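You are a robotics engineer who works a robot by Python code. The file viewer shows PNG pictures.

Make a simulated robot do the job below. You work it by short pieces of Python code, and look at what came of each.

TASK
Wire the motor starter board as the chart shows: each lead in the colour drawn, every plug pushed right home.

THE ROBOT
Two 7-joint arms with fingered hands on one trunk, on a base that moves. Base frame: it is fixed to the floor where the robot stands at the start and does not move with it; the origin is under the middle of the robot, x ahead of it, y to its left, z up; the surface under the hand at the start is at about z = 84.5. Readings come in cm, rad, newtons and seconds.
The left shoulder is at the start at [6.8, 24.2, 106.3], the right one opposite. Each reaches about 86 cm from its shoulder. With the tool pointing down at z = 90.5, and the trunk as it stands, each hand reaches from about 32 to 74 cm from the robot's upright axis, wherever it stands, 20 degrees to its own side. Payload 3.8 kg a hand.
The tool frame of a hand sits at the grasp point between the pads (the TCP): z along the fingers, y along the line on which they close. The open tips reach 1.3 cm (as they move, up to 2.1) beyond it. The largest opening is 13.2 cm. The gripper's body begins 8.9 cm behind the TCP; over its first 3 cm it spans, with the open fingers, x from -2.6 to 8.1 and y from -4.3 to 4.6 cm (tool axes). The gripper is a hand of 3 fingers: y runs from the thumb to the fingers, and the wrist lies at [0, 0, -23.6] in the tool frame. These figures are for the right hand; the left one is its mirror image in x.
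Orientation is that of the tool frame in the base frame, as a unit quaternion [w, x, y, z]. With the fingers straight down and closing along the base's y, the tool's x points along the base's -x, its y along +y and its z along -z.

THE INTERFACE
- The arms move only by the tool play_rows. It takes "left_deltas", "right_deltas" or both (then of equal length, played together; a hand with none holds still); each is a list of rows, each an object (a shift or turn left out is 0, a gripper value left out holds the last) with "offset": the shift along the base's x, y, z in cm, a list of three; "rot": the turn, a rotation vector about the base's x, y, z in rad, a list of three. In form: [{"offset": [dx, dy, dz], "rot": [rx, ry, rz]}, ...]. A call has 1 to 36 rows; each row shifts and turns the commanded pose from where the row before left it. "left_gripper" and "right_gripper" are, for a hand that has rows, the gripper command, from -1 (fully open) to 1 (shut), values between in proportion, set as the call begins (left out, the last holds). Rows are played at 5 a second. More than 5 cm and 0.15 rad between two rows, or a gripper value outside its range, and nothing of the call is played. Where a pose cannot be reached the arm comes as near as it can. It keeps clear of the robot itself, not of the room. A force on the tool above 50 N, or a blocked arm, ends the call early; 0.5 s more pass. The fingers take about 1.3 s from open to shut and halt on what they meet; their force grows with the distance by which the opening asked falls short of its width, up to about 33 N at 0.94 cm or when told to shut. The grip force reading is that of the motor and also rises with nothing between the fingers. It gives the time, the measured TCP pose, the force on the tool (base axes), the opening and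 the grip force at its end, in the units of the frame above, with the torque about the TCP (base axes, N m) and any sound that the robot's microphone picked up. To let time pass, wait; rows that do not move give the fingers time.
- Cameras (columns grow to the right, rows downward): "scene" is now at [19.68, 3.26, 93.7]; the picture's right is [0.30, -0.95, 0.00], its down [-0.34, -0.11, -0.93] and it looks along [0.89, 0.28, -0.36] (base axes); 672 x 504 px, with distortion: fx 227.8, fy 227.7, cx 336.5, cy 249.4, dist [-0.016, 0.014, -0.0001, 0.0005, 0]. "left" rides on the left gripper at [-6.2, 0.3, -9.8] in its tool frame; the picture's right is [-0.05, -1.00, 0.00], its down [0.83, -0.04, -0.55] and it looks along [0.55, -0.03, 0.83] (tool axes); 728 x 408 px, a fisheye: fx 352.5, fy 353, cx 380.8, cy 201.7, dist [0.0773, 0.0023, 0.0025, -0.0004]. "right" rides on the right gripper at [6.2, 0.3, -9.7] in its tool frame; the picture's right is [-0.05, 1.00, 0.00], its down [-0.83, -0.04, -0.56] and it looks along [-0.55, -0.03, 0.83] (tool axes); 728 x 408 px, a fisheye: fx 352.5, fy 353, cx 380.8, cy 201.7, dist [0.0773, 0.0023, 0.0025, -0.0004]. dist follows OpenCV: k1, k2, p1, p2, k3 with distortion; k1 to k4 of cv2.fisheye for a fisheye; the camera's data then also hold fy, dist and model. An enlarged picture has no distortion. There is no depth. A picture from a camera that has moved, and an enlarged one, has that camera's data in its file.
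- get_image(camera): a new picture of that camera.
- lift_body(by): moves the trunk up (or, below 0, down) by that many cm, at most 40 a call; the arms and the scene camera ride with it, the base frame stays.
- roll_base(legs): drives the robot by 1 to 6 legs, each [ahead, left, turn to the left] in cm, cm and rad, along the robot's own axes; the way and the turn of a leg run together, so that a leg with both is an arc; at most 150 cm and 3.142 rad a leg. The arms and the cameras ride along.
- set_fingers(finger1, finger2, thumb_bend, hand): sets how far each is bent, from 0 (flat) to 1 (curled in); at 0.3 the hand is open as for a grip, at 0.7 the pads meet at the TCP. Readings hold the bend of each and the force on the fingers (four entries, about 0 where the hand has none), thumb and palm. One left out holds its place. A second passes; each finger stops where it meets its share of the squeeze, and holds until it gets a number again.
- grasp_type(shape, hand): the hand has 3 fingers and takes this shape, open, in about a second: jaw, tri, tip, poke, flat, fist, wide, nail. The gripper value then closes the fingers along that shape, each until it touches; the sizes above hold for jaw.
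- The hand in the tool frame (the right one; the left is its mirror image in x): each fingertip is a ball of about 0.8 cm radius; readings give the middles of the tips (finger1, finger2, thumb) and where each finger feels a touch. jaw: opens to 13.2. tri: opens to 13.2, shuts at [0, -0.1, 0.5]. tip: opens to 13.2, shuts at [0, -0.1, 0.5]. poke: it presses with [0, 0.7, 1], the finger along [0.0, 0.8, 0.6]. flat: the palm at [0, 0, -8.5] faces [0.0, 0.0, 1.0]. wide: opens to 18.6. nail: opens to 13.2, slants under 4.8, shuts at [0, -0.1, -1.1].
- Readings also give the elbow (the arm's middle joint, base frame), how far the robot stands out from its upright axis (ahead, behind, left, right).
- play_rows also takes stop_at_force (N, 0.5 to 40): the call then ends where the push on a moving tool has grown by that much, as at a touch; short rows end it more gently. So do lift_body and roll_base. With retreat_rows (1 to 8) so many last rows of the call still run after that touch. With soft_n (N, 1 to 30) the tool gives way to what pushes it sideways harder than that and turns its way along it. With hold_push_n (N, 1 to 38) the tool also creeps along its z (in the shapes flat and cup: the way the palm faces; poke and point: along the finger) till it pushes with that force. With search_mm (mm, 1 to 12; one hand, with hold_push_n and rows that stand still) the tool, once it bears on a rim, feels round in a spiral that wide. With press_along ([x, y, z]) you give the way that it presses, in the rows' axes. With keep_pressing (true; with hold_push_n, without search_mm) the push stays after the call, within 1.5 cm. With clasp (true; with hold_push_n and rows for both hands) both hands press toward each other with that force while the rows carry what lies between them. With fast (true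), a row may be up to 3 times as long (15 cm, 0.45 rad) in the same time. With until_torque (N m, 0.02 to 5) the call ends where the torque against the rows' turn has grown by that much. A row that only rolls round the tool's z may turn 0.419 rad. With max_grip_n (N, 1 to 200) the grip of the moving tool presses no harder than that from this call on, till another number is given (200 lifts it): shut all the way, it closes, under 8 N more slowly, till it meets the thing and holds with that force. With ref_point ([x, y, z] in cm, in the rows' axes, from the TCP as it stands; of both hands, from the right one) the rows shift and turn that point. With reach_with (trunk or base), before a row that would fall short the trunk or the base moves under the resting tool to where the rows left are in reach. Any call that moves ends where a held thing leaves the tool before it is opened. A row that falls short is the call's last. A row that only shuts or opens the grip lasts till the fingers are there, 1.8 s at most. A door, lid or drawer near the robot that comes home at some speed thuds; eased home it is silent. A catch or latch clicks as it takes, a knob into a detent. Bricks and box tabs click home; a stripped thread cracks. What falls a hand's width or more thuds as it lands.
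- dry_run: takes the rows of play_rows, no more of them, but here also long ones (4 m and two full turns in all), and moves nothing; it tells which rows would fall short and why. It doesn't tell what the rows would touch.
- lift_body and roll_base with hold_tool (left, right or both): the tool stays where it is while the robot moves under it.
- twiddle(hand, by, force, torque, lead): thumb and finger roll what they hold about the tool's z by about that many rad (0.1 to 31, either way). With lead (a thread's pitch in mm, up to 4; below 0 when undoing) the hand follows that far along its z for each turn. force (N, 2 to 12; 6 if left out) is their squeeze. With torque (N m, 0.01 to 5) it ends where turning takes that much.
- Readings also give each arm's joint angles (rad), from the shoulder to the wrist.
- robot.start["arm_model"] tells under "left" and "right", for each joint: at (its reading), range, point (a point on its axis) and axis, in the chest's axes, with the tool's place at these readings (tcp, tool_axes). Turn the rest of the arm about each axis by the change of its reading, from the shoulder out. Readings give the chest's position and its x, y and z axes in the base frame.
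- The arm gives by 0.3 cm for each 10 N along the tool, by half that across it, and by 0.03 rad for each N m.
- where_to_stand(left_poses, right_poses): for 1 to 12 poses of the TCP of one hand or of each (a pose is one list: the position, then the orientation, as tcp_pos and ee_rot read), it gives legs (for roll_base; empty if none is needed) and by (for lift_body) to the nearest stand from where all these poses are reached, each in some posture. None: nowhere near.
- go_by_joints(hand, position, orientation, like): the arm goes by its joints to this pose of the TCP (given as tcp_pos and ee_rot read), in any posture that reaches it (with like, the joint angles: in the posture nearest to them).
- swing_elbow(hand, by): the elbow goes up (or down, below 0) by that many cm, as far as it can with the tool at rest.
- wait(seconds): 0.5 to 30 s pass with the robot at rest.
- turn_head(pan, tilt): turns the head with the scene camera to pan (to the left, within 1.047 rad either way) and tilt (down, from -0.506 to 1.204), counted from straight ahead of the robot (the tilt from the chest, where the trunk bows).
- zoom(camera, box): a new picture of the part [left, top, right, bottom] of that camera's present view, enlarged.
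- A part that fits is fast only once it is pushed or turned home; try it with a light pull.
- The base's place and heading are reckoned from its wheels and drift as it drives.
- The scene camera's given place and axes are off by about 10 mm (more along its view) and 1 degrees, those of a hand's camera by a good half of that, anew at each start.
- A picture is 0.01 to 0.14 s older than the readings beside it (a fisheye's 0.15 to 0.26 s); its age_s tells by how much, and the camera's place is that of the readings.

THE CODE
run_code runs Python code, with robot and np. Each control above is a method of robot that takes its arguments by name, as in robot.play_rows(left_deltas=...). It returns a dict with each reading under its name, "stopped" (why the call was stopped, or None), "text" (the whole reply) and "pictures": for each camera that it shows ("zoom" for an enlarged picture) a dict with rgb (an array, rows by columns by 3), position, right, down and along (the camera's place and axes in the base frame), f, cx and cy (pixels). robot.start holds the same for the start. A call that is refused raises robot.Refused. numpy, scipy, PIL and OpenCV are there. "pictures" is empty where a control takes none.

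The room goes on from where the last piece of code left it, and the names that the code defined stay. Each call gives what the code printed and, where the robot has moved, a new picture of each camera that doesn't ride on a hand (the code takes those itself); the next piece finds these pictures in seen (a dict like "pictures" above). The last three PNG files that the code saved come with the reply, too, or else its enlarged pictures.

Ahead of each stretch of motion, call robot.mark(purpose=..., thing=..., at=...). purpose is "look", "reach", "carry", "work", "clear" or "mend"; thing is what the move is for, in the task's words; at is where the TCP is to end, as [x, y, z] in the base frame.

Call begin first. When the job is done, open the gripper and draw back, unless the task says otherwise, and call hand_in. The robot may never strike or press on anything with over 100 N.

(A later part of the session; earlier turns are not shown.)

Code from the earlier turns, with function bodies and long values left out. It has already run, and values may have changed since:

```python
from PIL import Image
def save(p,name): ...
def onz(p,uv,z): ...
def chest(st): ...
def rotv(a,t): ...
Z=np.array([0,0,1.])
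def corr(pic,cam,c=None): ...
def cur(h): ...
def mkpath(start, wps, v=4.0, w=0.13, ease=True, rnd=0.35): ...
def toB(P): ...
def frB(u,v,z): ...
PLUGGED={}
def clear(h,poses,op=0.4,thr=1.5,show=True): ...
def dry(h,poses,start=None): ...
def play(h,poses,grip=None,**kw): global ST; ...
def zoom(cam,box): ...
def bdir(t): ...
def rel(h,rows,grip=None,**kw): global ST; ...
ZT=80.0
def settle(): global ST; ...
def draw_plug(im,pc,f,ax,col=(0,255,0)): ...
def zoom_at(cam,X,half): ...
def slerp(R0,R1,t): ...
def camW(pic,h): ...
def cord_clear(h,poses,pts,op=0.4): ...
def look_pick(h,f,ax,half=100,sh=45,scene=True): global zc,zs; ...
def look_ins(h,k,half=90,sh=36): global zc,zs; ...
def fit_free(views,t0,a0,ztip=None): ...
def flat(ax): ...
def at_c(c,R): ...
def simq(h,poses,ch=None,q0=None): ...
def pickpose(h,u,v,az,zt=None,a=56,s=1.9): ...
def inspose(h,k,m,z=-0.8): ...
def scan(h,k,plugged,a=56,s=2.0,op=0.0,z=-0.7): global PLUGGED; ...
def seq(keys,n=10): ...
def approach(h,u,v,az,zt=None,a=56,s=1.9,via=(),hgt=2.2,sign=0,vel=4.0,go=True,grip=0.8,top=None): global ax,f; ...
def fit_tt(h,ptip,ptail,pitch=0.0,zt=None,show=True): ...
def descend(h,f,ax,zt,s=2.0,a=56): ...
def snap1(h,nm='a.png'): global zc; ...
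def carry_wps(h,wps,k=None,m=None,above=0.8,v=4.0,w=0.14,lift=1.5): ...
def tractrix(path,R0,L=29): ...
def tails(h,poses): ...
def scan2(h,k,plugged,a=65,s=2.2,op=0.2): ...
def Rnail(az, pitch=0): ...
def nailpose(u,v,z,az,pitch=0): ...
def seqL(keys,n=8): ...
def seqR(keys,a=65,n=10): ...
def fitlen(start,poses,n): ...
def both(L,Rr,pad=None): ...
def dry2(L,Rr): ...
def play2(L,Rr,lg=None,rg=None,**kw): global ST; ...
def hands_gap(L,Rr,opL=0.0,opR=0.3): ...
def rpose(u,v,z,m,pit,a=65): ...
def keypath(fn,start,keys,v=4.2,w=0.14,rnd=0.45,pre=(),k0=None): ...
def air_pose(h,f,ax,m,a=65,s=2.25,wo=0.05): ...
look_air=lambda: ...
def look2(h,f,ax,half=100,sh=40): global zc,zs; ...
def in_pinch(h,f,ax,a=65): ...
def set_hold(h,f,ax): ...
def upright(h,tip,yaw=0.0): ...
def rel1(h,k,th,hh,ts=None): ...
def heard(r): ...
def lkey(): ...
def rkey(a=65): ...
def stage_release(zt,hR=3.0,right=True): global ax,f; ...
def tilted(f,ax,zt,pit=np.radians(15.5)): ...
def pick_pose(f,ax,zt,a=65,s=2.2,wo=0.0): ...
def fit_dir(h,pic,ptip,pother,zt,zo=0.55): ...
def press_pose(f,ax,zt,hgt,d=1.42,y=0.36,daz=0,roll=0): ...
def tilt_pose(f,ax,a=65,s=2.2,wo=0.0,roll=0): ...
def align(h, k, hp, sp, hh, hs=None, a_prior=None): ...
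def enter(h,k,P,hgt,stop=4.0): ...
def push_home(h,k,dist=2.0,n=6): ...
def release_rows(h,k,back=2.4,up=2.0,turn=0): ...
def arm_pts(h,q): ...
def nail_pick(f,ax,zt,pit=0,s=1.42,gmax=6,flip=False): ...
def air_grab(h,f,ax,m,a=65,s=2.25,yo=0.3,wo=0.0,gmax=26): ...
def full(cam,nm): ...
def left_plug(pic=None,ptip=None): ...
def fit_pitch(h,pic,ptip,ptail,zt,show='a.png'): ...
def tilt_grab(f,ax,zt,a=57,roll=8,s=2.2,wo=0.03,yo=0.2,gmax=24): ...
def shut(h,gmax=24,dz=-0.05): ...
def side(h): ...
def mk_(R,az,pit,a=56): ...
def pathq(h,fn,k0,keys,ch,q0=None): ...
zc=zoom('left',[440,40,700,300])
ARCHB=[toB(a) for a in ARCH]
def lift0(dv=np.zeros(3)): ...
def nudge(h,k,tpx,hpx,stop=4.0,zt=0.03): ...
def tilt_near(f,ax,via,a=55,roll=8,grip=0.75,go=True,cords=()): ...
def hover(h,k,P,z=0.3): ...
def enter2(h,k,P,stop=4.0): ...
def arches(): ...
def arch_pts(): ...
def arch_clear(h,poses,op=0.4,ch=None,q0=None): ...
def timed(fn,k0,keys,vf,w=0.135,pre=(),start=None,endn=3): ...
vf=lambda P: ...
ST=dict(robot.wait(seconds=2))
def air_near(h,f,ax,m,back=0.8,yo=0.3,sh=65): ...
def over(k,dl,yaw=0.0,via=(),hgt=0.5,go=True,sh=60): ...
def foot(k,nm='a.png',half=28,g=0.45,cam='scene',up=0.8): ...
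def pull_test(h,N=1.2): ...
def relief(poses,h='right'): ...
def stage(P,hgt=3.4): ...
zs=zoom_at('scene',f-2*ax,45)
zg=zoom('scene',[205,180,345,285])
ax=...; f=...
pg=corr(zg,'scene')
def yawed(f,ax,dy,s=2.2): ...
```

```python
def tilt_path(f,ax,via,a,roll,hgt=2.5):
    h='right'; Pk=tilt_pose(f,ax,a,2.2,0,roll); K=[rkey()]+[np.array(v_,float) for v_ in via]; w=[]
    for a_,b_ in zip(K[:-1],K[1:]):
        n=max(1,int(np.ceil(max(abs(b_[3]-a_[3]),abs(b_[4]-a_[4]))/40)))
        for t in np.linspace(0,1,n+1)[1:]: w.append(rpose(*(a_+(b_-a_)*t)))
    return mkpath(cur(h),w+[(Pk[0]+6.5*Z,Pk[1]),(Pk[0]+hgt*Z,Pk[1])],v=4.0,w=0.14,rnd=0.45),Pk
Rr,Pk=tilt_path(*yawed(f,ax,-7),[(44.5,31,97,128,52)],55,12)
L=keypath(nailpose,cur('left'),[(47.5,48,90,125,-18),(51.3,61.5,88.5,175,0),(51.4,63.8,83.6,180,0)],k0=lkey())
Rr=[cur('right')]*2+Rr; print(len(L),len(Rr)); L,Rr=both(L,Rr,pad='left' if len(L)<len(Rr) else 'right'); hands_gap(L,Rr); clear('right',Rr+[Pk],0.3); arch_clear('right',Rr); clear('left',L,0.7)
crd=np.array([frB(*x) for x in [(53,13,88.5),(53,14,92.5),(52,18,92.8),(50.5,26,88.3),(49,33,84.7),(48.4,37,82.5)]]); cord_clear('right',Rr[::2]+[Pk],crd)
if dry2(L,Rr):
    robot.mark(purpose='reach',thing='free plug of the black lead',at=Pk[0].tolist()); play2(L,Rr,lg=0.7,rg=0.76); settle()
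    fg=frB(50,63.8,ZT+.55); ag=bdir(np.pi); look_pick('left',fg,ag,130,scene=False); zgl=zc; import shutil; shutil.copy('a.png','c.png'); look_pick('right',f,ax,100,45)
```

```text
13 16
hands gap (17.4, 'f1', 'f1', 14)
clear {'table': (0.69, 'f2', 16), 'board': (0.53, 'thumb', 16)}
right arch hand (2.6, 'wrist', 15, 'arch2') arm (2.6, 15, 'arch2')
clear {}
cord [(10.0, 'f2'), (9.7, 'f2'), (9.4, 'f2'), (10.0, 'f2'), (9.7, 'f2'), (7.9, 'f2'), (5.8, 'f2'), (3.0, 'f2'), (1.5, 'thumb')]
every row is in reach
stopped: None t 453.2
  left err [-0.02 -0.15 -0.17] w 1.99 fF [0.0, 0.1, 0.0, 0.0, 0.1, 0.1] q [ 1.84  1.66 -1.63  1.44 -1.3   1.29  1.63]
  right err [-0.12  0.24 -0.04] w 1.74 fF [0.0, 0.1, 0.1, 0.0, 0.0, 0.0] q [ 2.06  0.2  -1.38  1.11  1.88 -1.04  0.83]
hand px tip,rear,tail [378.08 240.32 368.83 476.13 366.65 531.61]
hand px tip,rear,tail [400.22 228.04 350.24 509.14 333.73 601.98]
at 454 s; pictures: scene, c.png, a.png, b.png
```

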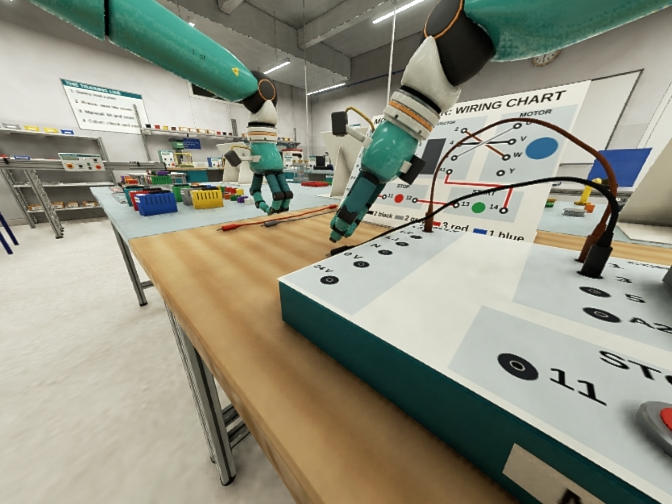

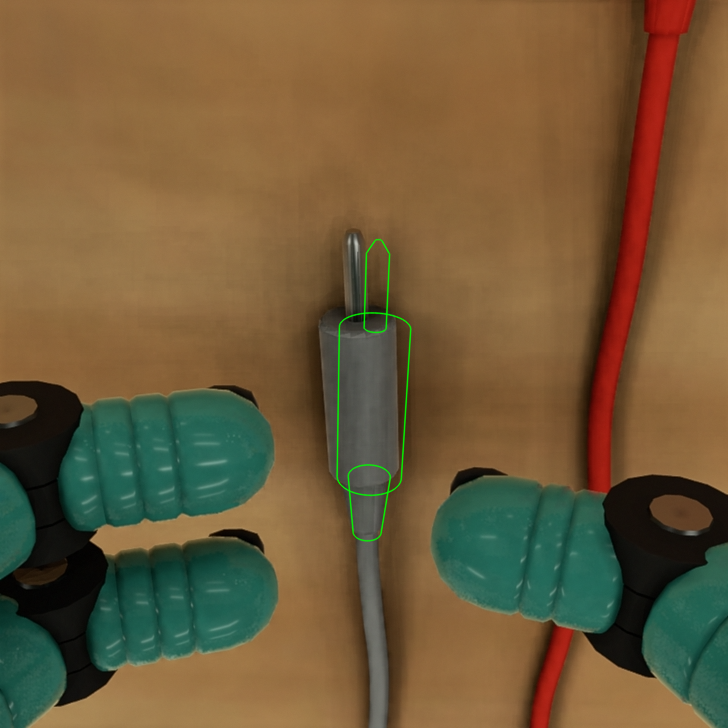

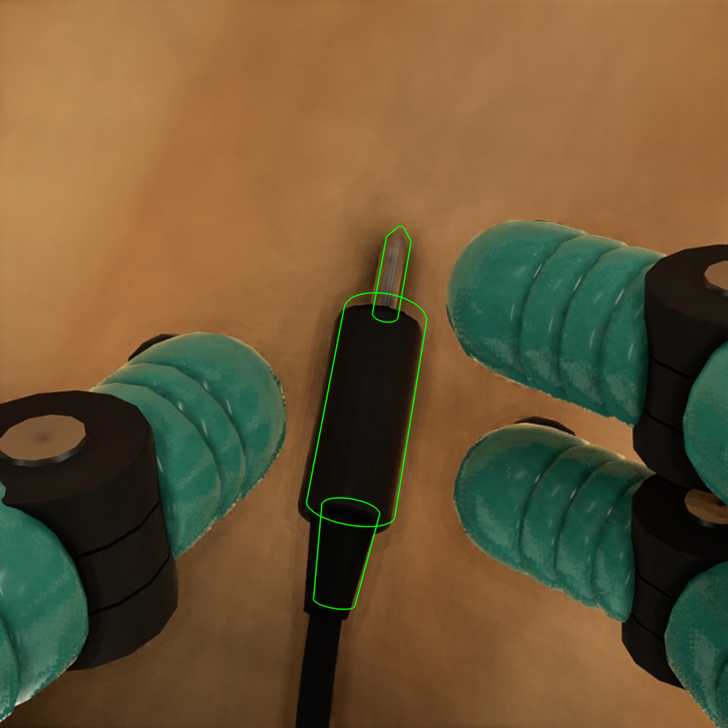

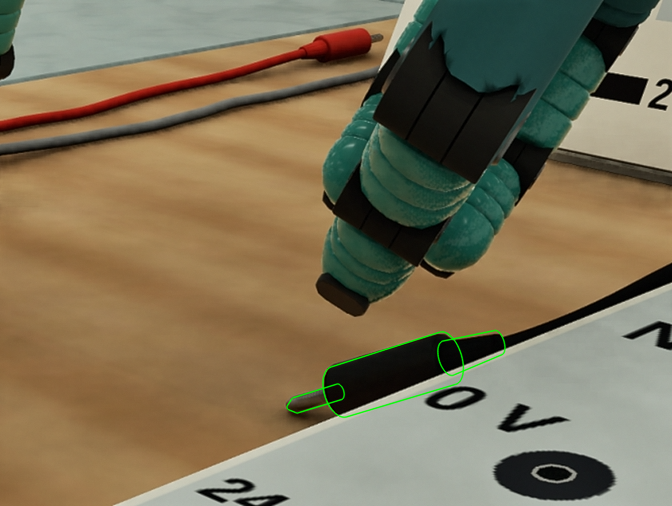

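```python
h='right'
f,ax=fit_free([(camW(zc,h),{'tip':(397,234),'rear':(345,517),'tail':(326,610)},.03),(corr(zs,'scene'),{'tip':(287,407),'tail':(503,341)},.06)],f+1.38*ax,ax,ztip=ZT+0.14)
fy,ay=yawed(f,ax,-6); Pk=tilt_pose(fy,ay,55,2.2,0,12); clear(h,[Pk],0.3)
tilt_grab(fy,ay,ZT,a=55,roll=12,yo=0.1); look_pick(h,f,ax,100,45)
```

```text
tip [47.24 41.5  80.15] az 104.5 pitch 25.6 res [ 0.  -0.3 -0.2 -0.3 -0.2  0.4 -0.   1.4 -0.4 -0.6  0.4  0.1]
clear {'table': (0.74, 'f2', 0), 'board': (0.41, 'thumb', 0)}
shift [ 0.07 -0.44 -2.48]
stopped: None t 455.3 err [ 0.08  0.09 -0.06] 0.007 F [0.5, -0.2, 0.2] w 1.74 q [ 2.03  0.2  -1.41  1.1   1.88 -1.01  0.79] elbow [ 45.56  -2.48 106.31]
[2.53 1.38 1.77] [0.1, 0.1, 0.2, 0.0, 0.1, 0.0]
front in pinch (p,n,w) [ 2.16 -0.03  0.09] axis [1.   0.   0.01]
hand px tip,rear,tail [436.99 204.15 337.76 526.13 304.06 635.47]
hand px tip,rear,tail [420.35 200.04 354.56 531.2  332.26 643.44]
at 455 s; pictures: scene, a.png, b.png
```

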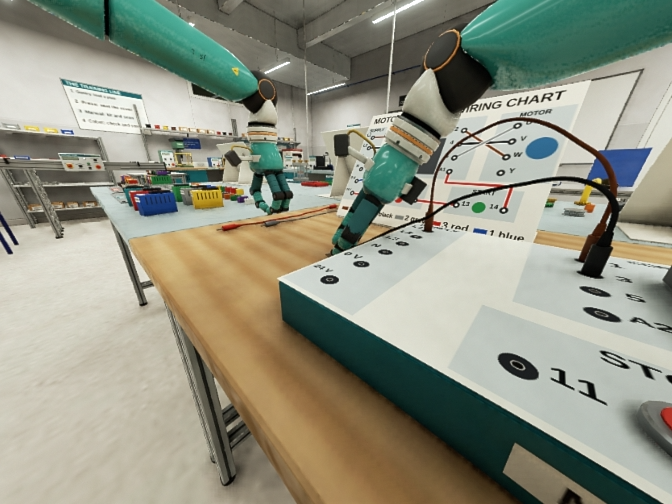

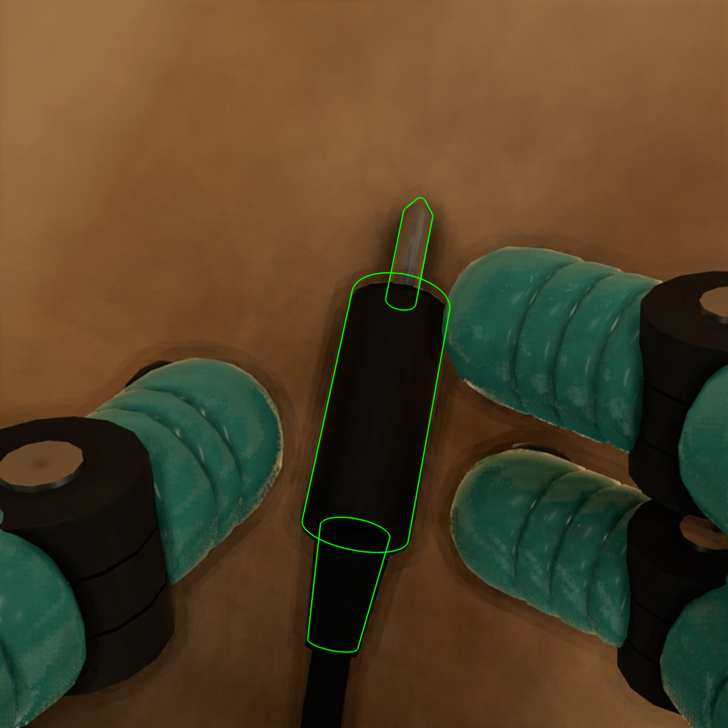

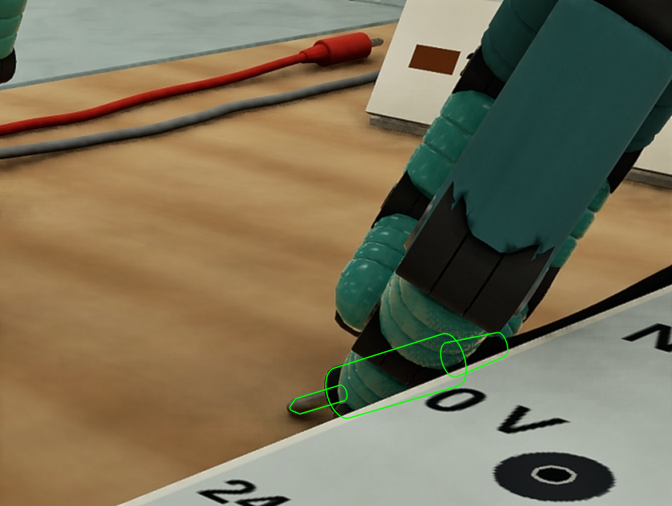

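```python
rel(h,[-0.1*Z-0.06*flat(ax)]+[np.zeros(3)]*4,grip=1.0,max_grip_n=24); settle(); print(ST['right_fingertips'],ST['right_finger forces']); look2(h,f,ax,100,45)
```

```text
stopped: None t 456.8 posB [47.92 38.44 82.15] F [-0.1, 0.1, -0.1] w 0.23 ff 10.9 fF [0.0, 9.0, 0.1, 0.0, 10.3, 0.0]
[[1.22, 0.16, 0.3], [-1.21, 1.17, 0.6], [-0.01, -0.78, 0.42]] [0.0, 8.6, 0.0, 0.0, 9.4, 0.0]
at 457 s; pictures: scene, a.png, b.png
```

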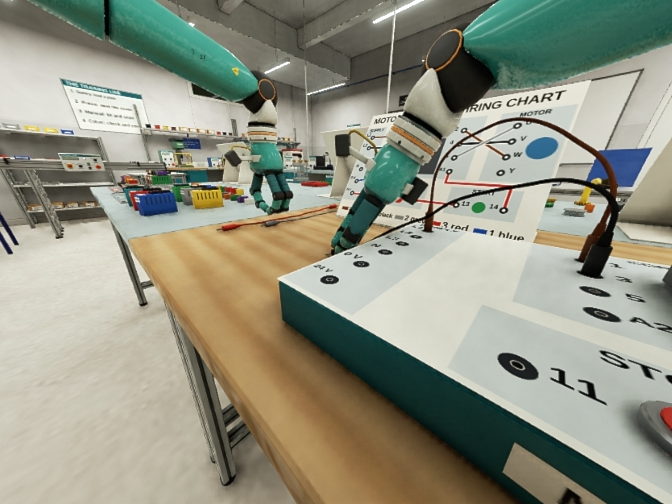

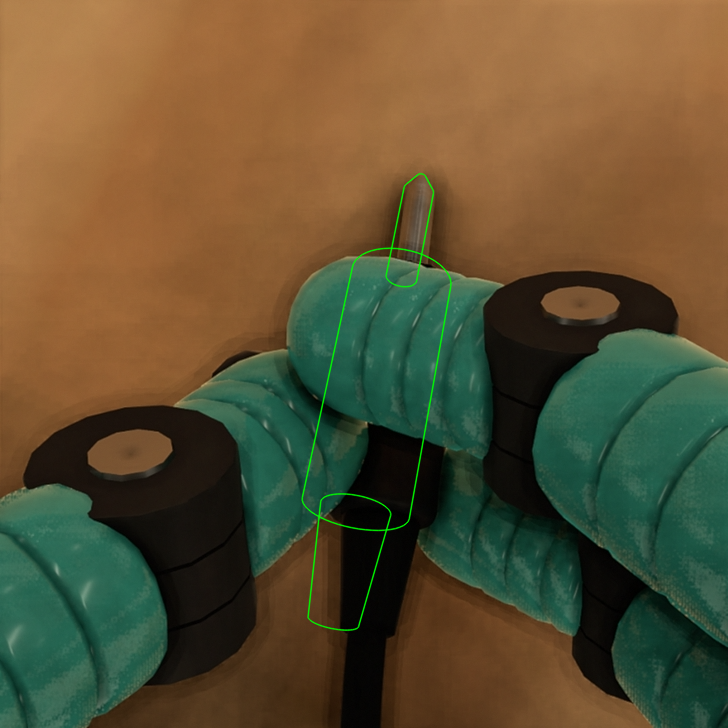

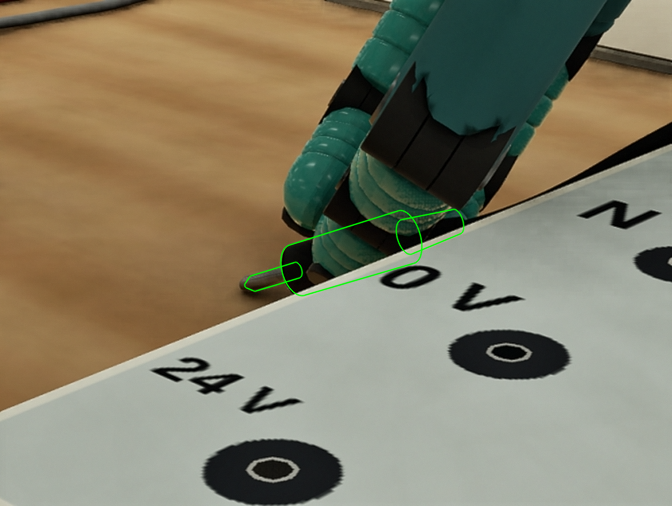

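```python
f,ax=fit_free([(camW(zc,h),{'tip':(423,178),'rear':(394,506),'tail':(369,628)},.03),(corr(zs,'scene'),{'tip':(240,287)},.06)],f+1.38*ax,ax,ztip=ZT+0.15)
set_hold(h,f,ax); side(h); print(rkey())
poses=carry_wps(h,[(48,38.6,84.5,106,28),(48.3,37.8,88.5,112,40),(50,33.5,91.5,135,66),(52.5,30.2,90.5,170,85)],'L2',178,above=0.5,v=3.0,w=0.13,lift=1.0); print(simq(h,poses)); arch_clear(h,poses,-0.3)
```

```text
tip [47.26 41.52 80.12] az 109.0 pitch 26.6 res [ 0.   0.1 -0.8 -2.3  1.3  1.9 -1.4  2.1 -0.4 -0.4]
front in pinch (p,n,w) [ 2.22 -0.16  0.63] axis [ 0.98 -0.15  0.12]
tips dist,s [(1.38, 1.41), (1.22, 2.32), (1.16, 2.08)] tool ax [0.53 0.12 0.84]
offset toward pocket 0.33
[48.1  38.21 81.5  93.33 36.42]
16 rows
clear {}
every row is in reach
(array([ 2.47,  0.19, -1.72,  1.48,  1.43, -1.33,  0.16]), np.float64(0.02), np.float64(0.38))
right arch hand (2.1, 'wrist', 0, 'arch2') arm (2.1, 0, 'arch2')
at 457 s; pictures: scene
```

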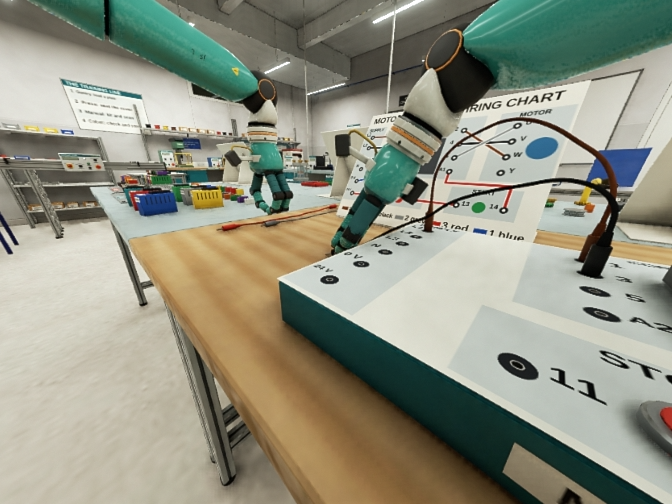

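```python
poses=carry_wps(h,[(48,38.6,84.5,108,28),(48.3,37.8,88.5,114,40),(50,33.5,91.5,135,66),(52.5,30.2,90.5,170,85)],'L2',178,above=0.65,v=3.0,w=0.13,lift=1.0)
robot.mark(purpose='carry',thing='black plug to socket L2',at=poses[-1][0].tolist())
r=play(h,poses); settle(); print(ST['right_finger forces'],heard(r)); k='L2'; look_ins(h,k,90,40)
```

```text
16 rows
clear {}
every row is in reach
stopped: None t 460.9 err [-0.03  0.14  0.01] 0.007 F [0.1, -1.1, 0.8] w 0.21 q [ 2.46  0.19 -1.71  1.47  1.43 -1.34  0.15] elbow [ 42.21   0.44 119.25]
[0.0, 9.1, 0.0, 0.0, 9.7, 0.0] []
tip px [365.49 359.39] tail px [312.9  845.37] socket px [358.75 305.9 ]
tip px [332.2 302.6] tail px [379.95 -33.61] socket px [334.5  344.74]
at 461 s; pictures: scene, a.png, b.png
```

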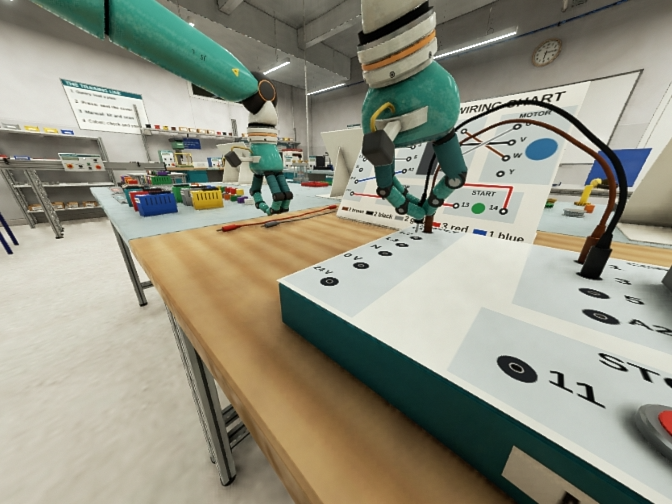

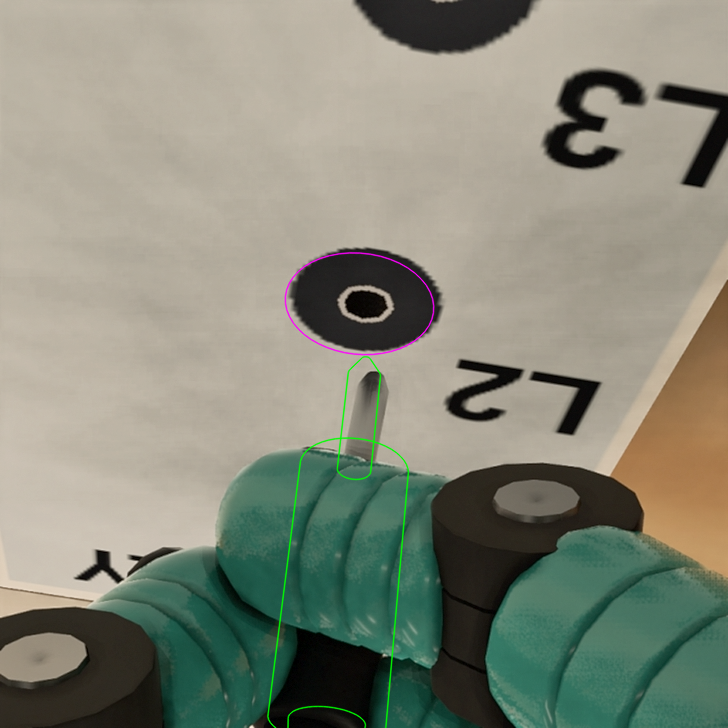

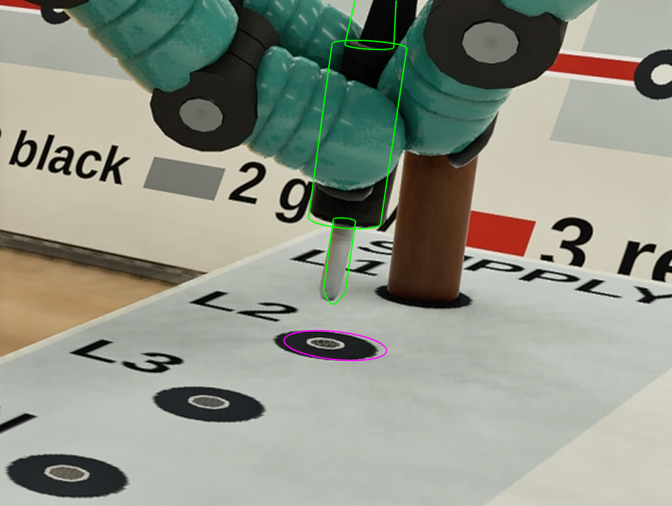

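```python
P,hg=align(h,k,{'tip':(374,373),'rear':(320,735)},{'tip':(330,301),'front':(347,218),'rear':(381,48)},(365,303),(325,344)); print(hg)
def hover(h,k,P,z=0.3,sh=40):
    p,R=cur(h); T=(P[0]+z*Z,P[1]); play(h,[(p+(T[0]-p)*[.7,.7,.4],slerp(R,T[1],.7)),T]); settle(); look_ins(h,k,90,sh)
robot.mark(purpose='work',thing='black plug into socket L2',at=(P[0]-1.4*Z).tolist())
hover(h,k,P)
```

```text
hole-tip [-0.35 -0.19 -0.63] axis [-0.04  0.04 -1.  ] tilt 3.1 res [-0.8  0.2 -0.7 -0.7 -0.6 -0.3 -0.7  0.2 -0.9 -0.4]
0.6334402876565832
stopped: None t 462.2 err [ 0.01 -0.18  0.04] 0.003 F [0.6, -0.3, -1.0] w 0.21 q [ 2.47  0.16 -1.73  1.47  1.42 -1.37  0.17] elbow [ 41.57   1.3  119.28]
tip px [372.19 365.42] tail px [298.03 843.89] socket px [384.18 349.81]
tip px [331.68 303.72] tail px [378.6  -31.76] socket px [325.95 319.82]
at 463 s; pictures: scene, a.png, b.png
```

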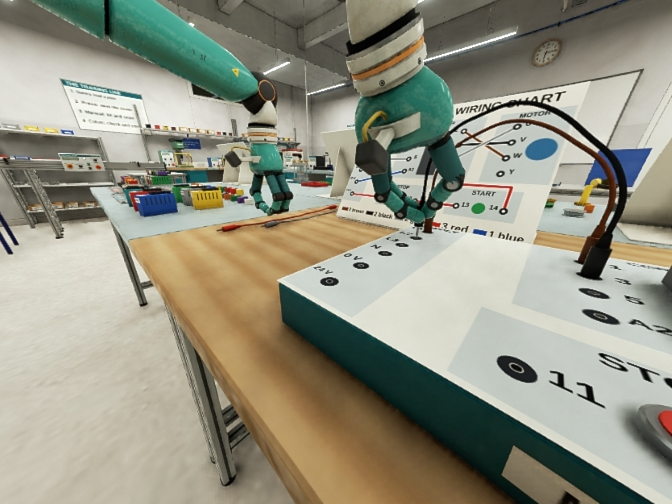

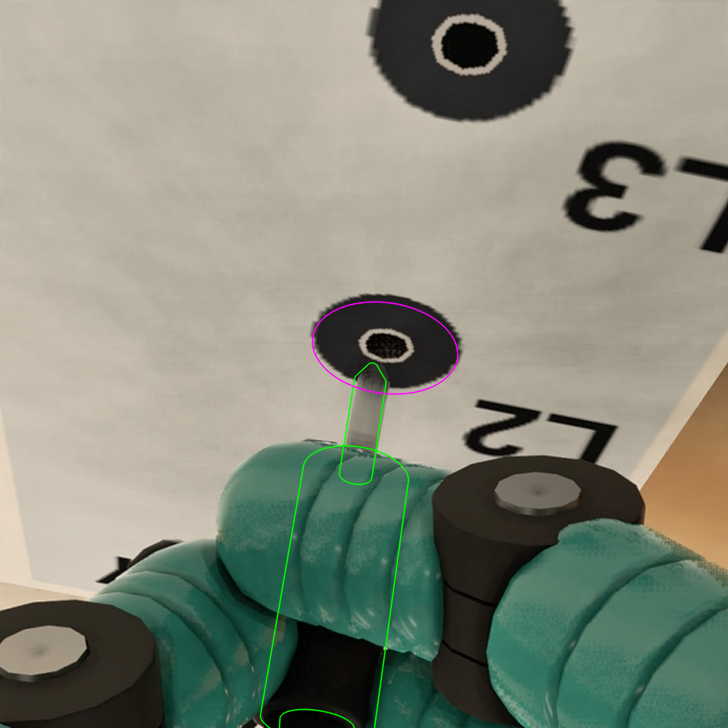

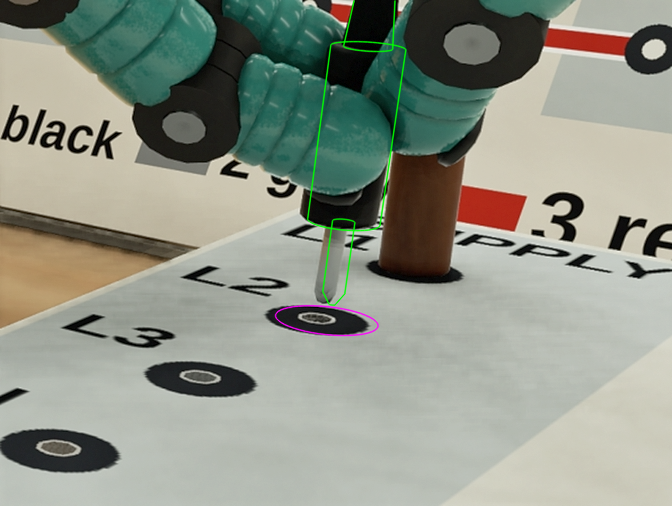

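```python
P,hg=align(h,k,{'tip':(372,366),'rear':(318,735)},{'tip':(324,303),'front':(338,220),'rear':(367,48)},(386,346),(317,318))
dep=enter2(h,k,P); look_ins(h,k,90,40)
```

```text
hole-tip [ 0.04  0.11 -0.31] axis [-0.06 -0.   -1.  ] tilt 3.2 res [ 0.3 -0.2 -0.3 -1.   0.5 -0.5  0.  -0.2 -0.4 -0.7]
stopped: stopped in row 7 (right hand): the force on the tool changed by as much as was asked; the commanded pose now lies on the row's line, as far along as the tool got t 464.6 posB [52.12 29.16 87.63] F [0.2, -0.8, -2.5] w 0.15 ff 19.4 fF [0.0, 13.4, 0.0, 0.0, 16.1, 0.0]
depth 0.65
tip px [351.94 349.13] tail px [277.01 834.13] socket px [340.96 401.04]
tip px [335.37 306.56] tail px [387.39 -21.69] socket px [343.13 268.85]
at 465 s; pictures: scene, a.png, b.png
```

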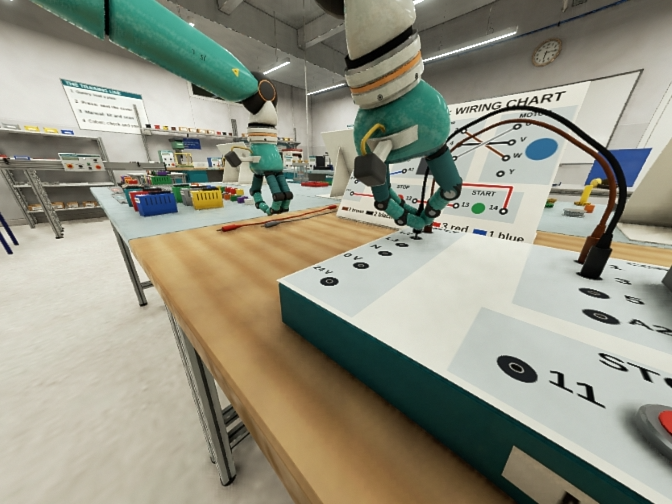

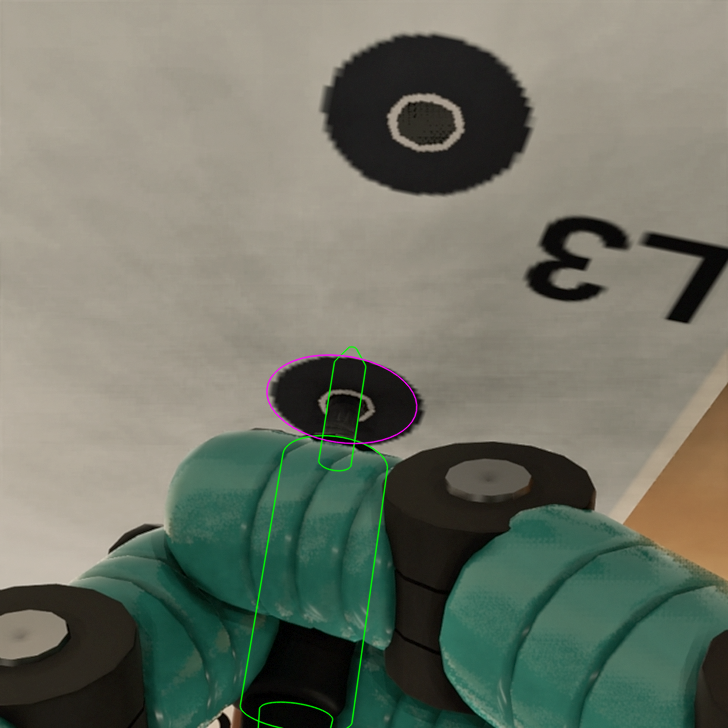

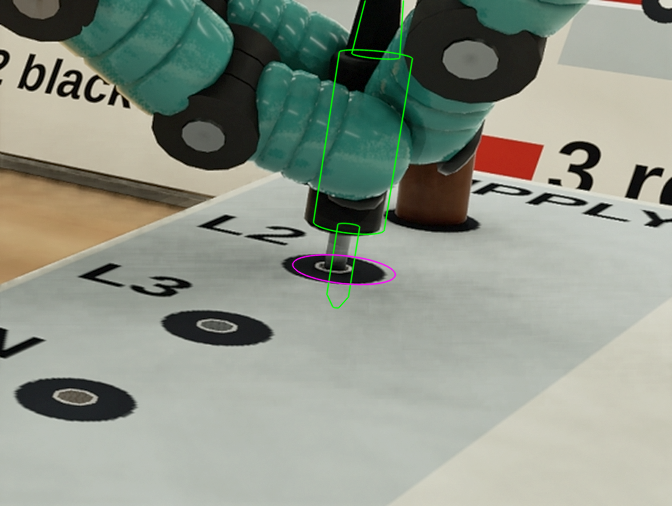

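```python
ok=push_home(h,k,2.0); z=foot(k,'b.png',18)
if ok: pull_test(h)
z=foot(k,'a.png',18)
```

```text
stopped: stopped in row 6 (right hand): the force on the tool changed by as much as was asked; the commanded pose now lies on the row's line, as far along as the tool got t 466.8 posB [52.16 29.18 86.83] F [-1.4, -2.7, 5.3] w 0.15 ff 32.1 fF [0.0, 20.4, 0.0, 0.0, 31.8, 0.0]
['heard: snap'] down 0.8 [[1.19, -0.4, -0.11], [-1.21, 1.21, 0.52], [-0.01, -0.65, 0.18]] [1.82 2.39 2.3 ]
stopped: None t 467.7 posB [52.12 29.11 86.89] F [-1.2, -3.5, -6.8] w 0.1 ff 31.6 fF [0.1, 19.4, 0.1, 0.0, 29.4, 0.0]
mean [-1.32, -2.55, -6.23] rose 0.06 []
at 468 s; pictures: scene, b.png, a.png
```

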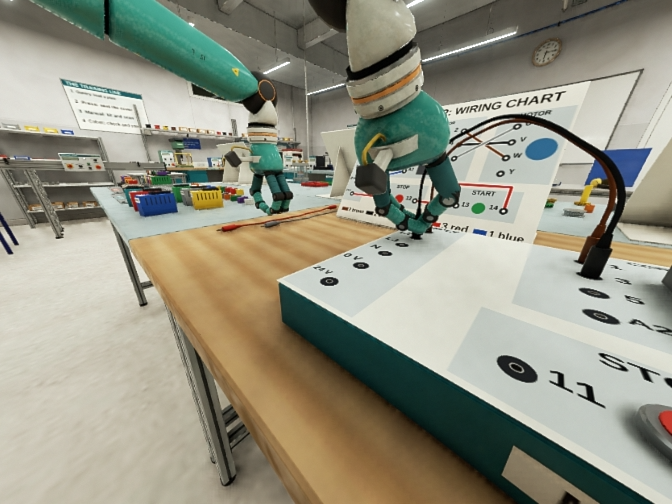

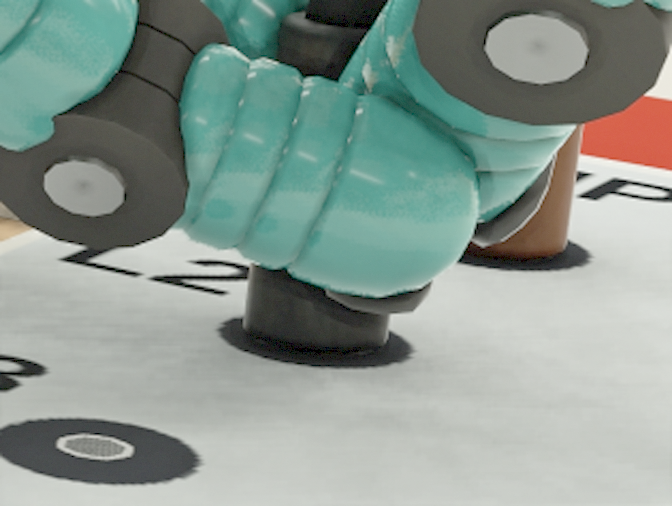

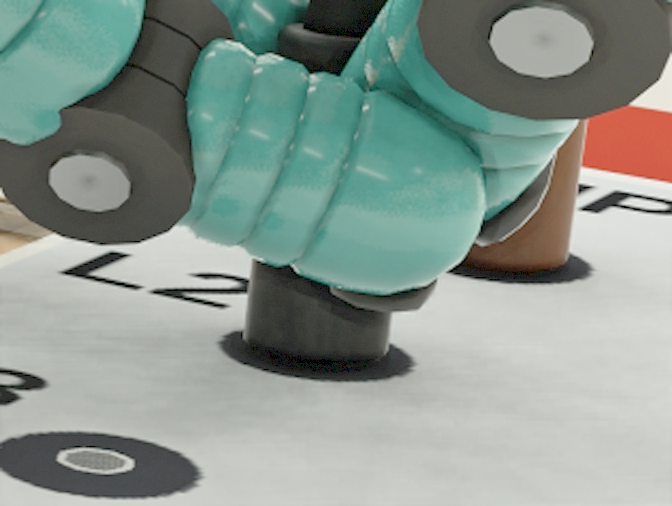

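```python
PLUGGED['L2']='black'; h='right'
ARCHB.append(np.array([(53,13,88.5),(53,13,93),(53,16.5,98),(53,21.5,100),(53,26.5,98),(53,29.5,93),(53,29.5,88.5)]))
pre=release_rows(h,'L2'); k0=rkey(); print(k0)
Rr=keypath(rpose,cur(h),[(46,26.5,91.5,176,90),(41.5,18,91,180,90)],pre=pre); clear(h,Rr,0.3); arch_clear(h,Rr); t=dry(h,Rr); print(t[:300],simq(h,Rr))
if t.startswith('every'):
    robot.mark(purpose='clear',thing='black plug in L2',at=Rr[-1][0].tolist()); r=play(h,Rr,grip=0.73); print(heard(r)); settle()
    z=foot('L2','b.png',20,up=1.2); look_pick('left',fg,ag,110,scene=False)
```

```text
plug in tool [-0.78  0.25  0.51]
[ 52.84  29.22  86.86 165.    99.29]
clear {'board': (0.36, 'f1', 0), 'plugL2': (0.21, 'f2', 0)}
right arch hand (1.5, 'f2', 0, 'arch3') arm (11.0, 0, 'arch3')
every row is in reach
right fingertips at the last pose, as now bent (base frame): [[34.3, 27.3, 91.1], [34.9, 30.2, 91.1], [35.3, 28.0, 91.3]] (array([ 2.51,  0.5 , -1.59,  2.13,  1.53, -1.4 ,  0.16]), np.float64(0.02), np.float64(0.39))
stopped: None t 470.1 err [-0.09  0.03  0.15] 0.008 F [-0.7, 0.2, -0.9] w 1.82 q [ 2.52  0.5  -1.58  2.13  1.54 -1.41  0.16] elbow [ 43.46  -8.14 124.08]
[]
hand px tip,rear,tail [372.36 203.46 362.26 490.91 359.88 558.49]
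at 471 s; pictures: scene, b.png, a.png
```

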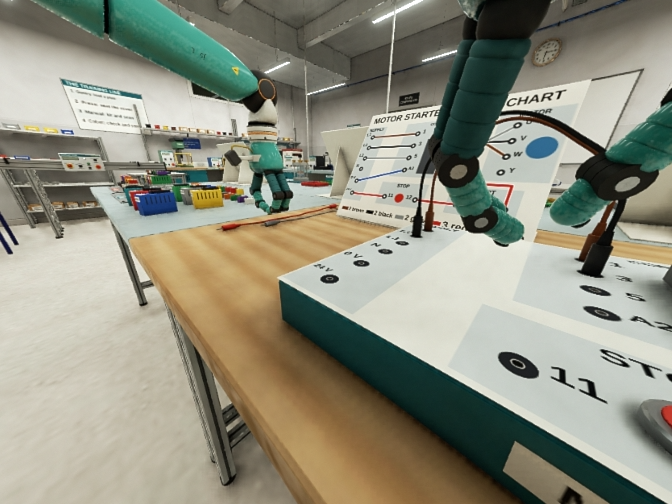

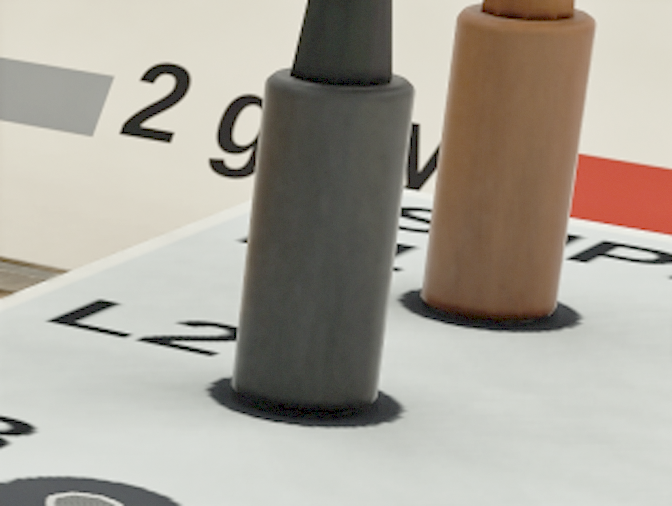

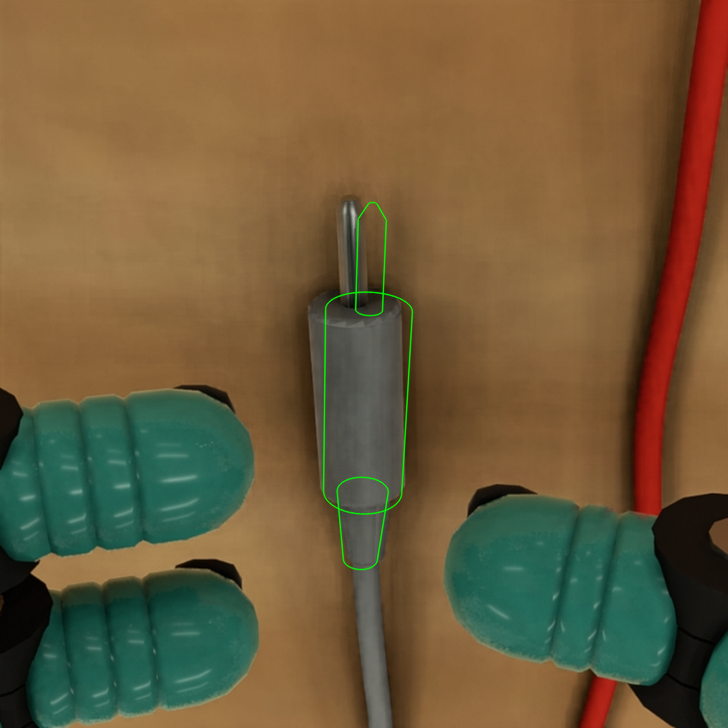

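```python
f,ax=fit_tt('left',(348,198),(365,558),show=False)
robot.mark(purpose='reach',thing='grey lead for L3-5',at=(f-1.42*ax).tolist())
P=nail_pick(f,ax,ZT)
```

```text
len 5.41 (5.36) front [49.97 63.6  80.55] az -176.1
clear {'table': (-1.1, 'f1', 2)}
every row is in reach
stopped: None t 471.6 err [-0.06 -0.14  0.04] 0.004 F [0.5, -0.6, 0.3] w 1.99 q [ 1.82  1.64 -1.67  1.45 -1.3   1.22  1.71] elbow [ 24.36  61.51 113.71]
stopped: None t 472.6 posB [51.21 63.52 79.72] F [0.2, 0.2, 0.4] w 1.99 ff 0.1 fF [0.2, 0.0, 0.0, 0.0, 0.0, 0.1]
[0.83 0.81 0.95] None
stopped: None t 473.6 posB [51.21 63.5  79.73] F [-0.6, -0.2, 4.5] w 2.01 ff 0.1 fF [1.2, 1.3, 0.1, 0.1, 1.7, 0.1]
[0.84 0.83 0.96] [[-1.18, 1.73, -0.28], [1.12, 1.68, -0.36], [-0.07, -1.93, -0.25]]
stopped: None t 474.3 posB [51.22 63.48 79.78] F [0.6, -0.3, 3.3] w 0.97 ff 2.6 fF [1.7, 2.1, 0.0, 0.1, 3.6, 0.0]
[0.84 0.8  0.97] [[-1.28, 1.18, -1.13], [1.18, 1.08, -1.09], [-0.03, -1.38, -1.26]] [1.9, 2.2, 0.0, 0.1, 2.8, 0.0]
at 475 s; pictures: scene, a.png
```

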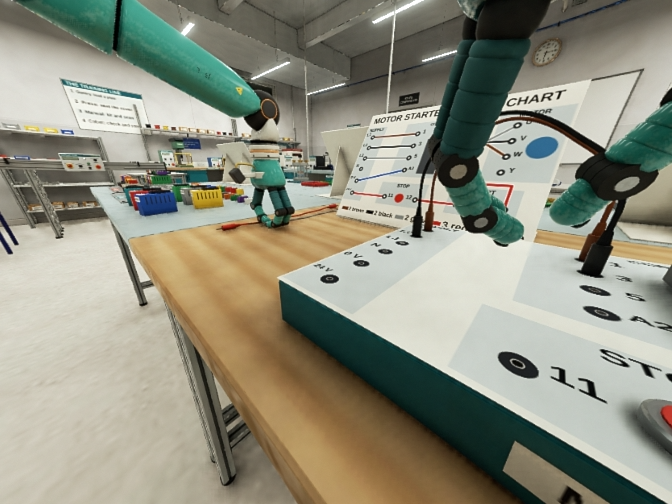

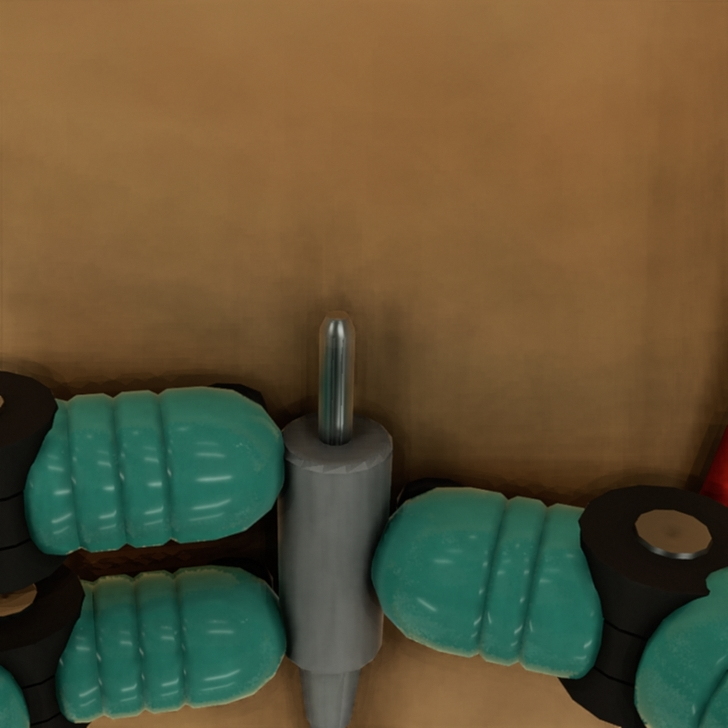

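```python
pre=lift0(); k0=lkey()+[0,0,2.8,0,0]; k0[3]%=360
vf=lambda P: float(np.interp(P[2],[108,113,118.5,123],[3.8,1.7,1.7,3.0]))
L=timed(nailpose,k0,[(52.5,63.7,91,168,16),(56,63.7,101,130,35),(59,63.7,111,90,50),(60,63.5,117,62,55),(59,61,121,42,56),(53,47,125,15,56),(51.3,33,125,0,56),(51.2,18,124,0,56)],vf,w=0.14,pre=pre,endn=5)
print(len(L)); hands_gap(L,[cur('right')]*len(L)); clear('left',L[3:],0,thr=4); print(simq('left',L)); t=dry('left',L); print(t[:300])
```

```text
41
hands gap (11.8, 'wrist', 'wrist', 40)
clear {}
(array([ 2.93,  1.12, -1.49,  2.05, -1.61,  1.5 , -0.1 ]), np.float64(0.02), np.float64(0.04))
every row is in reach
left fingertips at the last pose, as now bent (base frame): [[44.5, 32.8, 125.1], [43.3, 32.3, 123.2], [44.4, 30.1, 124.3]]
at 475 s; pictures: scene
```

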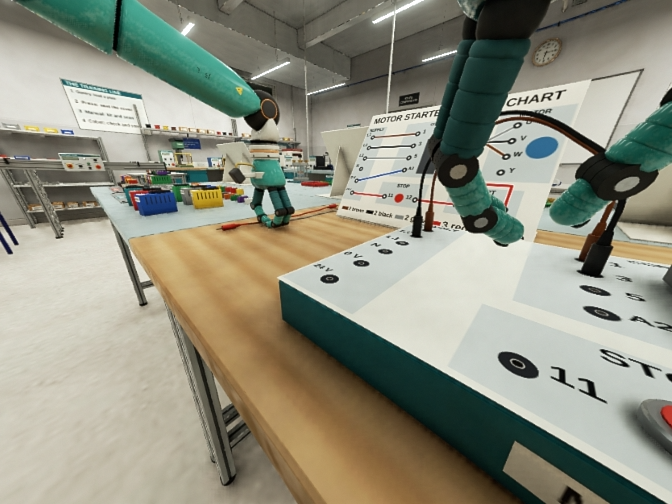

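```python
L1=timed(nailpose,k0,[(52.5,63.7,91,168,16),(56,63.7,101,130,35),(59,63.7,111,90,50),(60,63.5,117,62,55),(59,62,121,42,56)],vf,w=0.14,pre=pre,endn=1)
robot.mark(purpose='carry',thing='grey lead for L3-5',at=L[-1][0].tolist())
r=play('left',L1)
if not r['stopped']:
    L2=timed(nailpose,lkey(),[(53,48,125,15,56),(51.3,33,125,0,56),(51.2,18,124,0,56)],lambda P:3.0,start=cur('left'),endn=5); r=play('left',L2)
ST=dict(robot.wait(seconds=3)); print(ST['left_finger forces'],lkey()); h='right'
f=frB(47.9,18,88.6); ax=-Z.copy(); look2(h,f,ax,100,65)
```

```text
stopped: None t 480.1 err [ 0.01  0.   -0.3 ] 0.004 F [0.6, 0.0, -0.5] w 0.66 q [ 2.67  1.7  -1.68  1.73 -2.03  1.54 -0.46] elbow [ 21.16  60.23 122.07]
stopped: None t 484.3 err [-0.06 -0.06  0.25] 0.009 F [0.5, 0.2, -0.3] w 0.65 q [ 2.7   1.08 -1.2   2.04 -1.69  1.7  -0.13] elbow [ 32.6   46.2  129.84]
[2.1, 2.0, 0.1, 0.0, 4.0, 0.1] [ 51.12  17.99 124.25  -0.75  55.82]
at 487 s; pictures: scene, a.png, b.png
```

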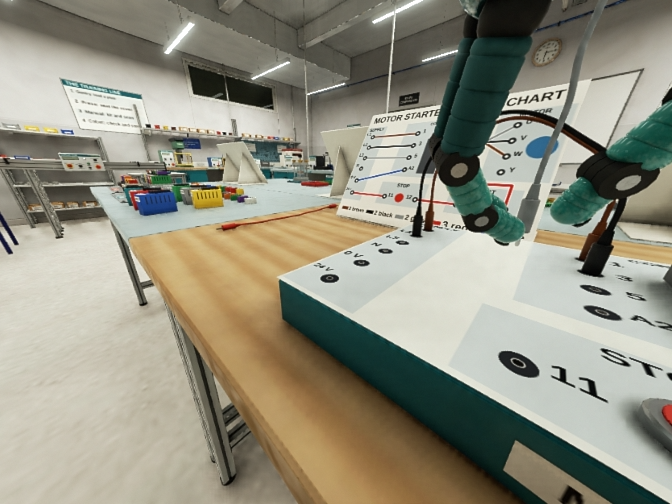

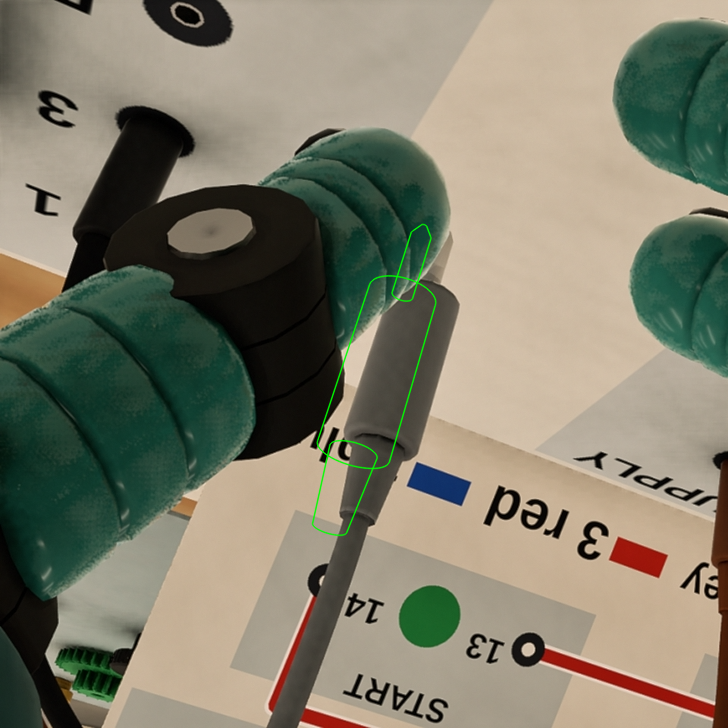

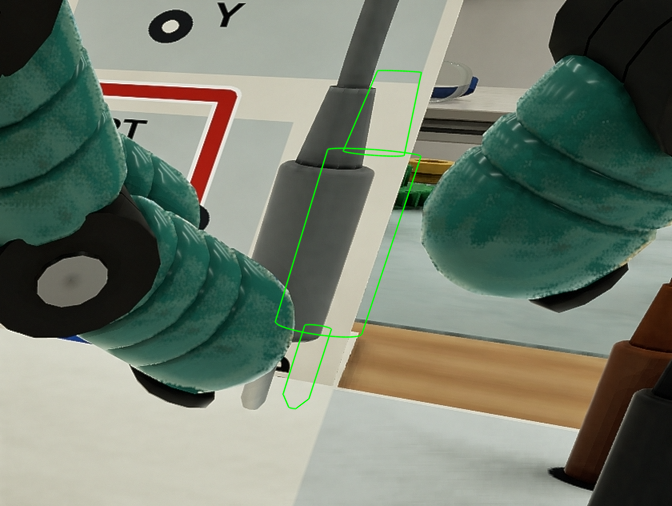

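```python
f,ax=fit_free([(camW(zc,h),{'tip':(447,233),'rear':(381,445),'tail':(357,519)},.03),(corr(zs,'scene'),{'tip':(252,408),'rear':(328,165),'tail':(352,88)},.04)],f+1.38*ax,ax)
robot.mark(purpose='reach',thing='hanging grey plug',at=(f-2.25*ax).tolist())
air_near('right',f,ax,180)
```

```text
tip [48.3  18.51 86.93] az 15.0 pitch 87.3 res [0.  0.2 0.7 0.9 1.7 1.9 1.  0.1 1.3 1.1 1.3 1.6 0.6]
clear {}
every row is in reach
stopped: None t 488.5 err [ 0.15 -0.1   0.05] 0.004 F [-0.3, 0.3, -0.2] w 1.82 q [ 2.47  0.56 -1.64  2.03  1.45 -1.38  0.02] elbow [ 44.64 -10.27 122.41]
at 489 s; pictures: scene, a.png, b.png
```

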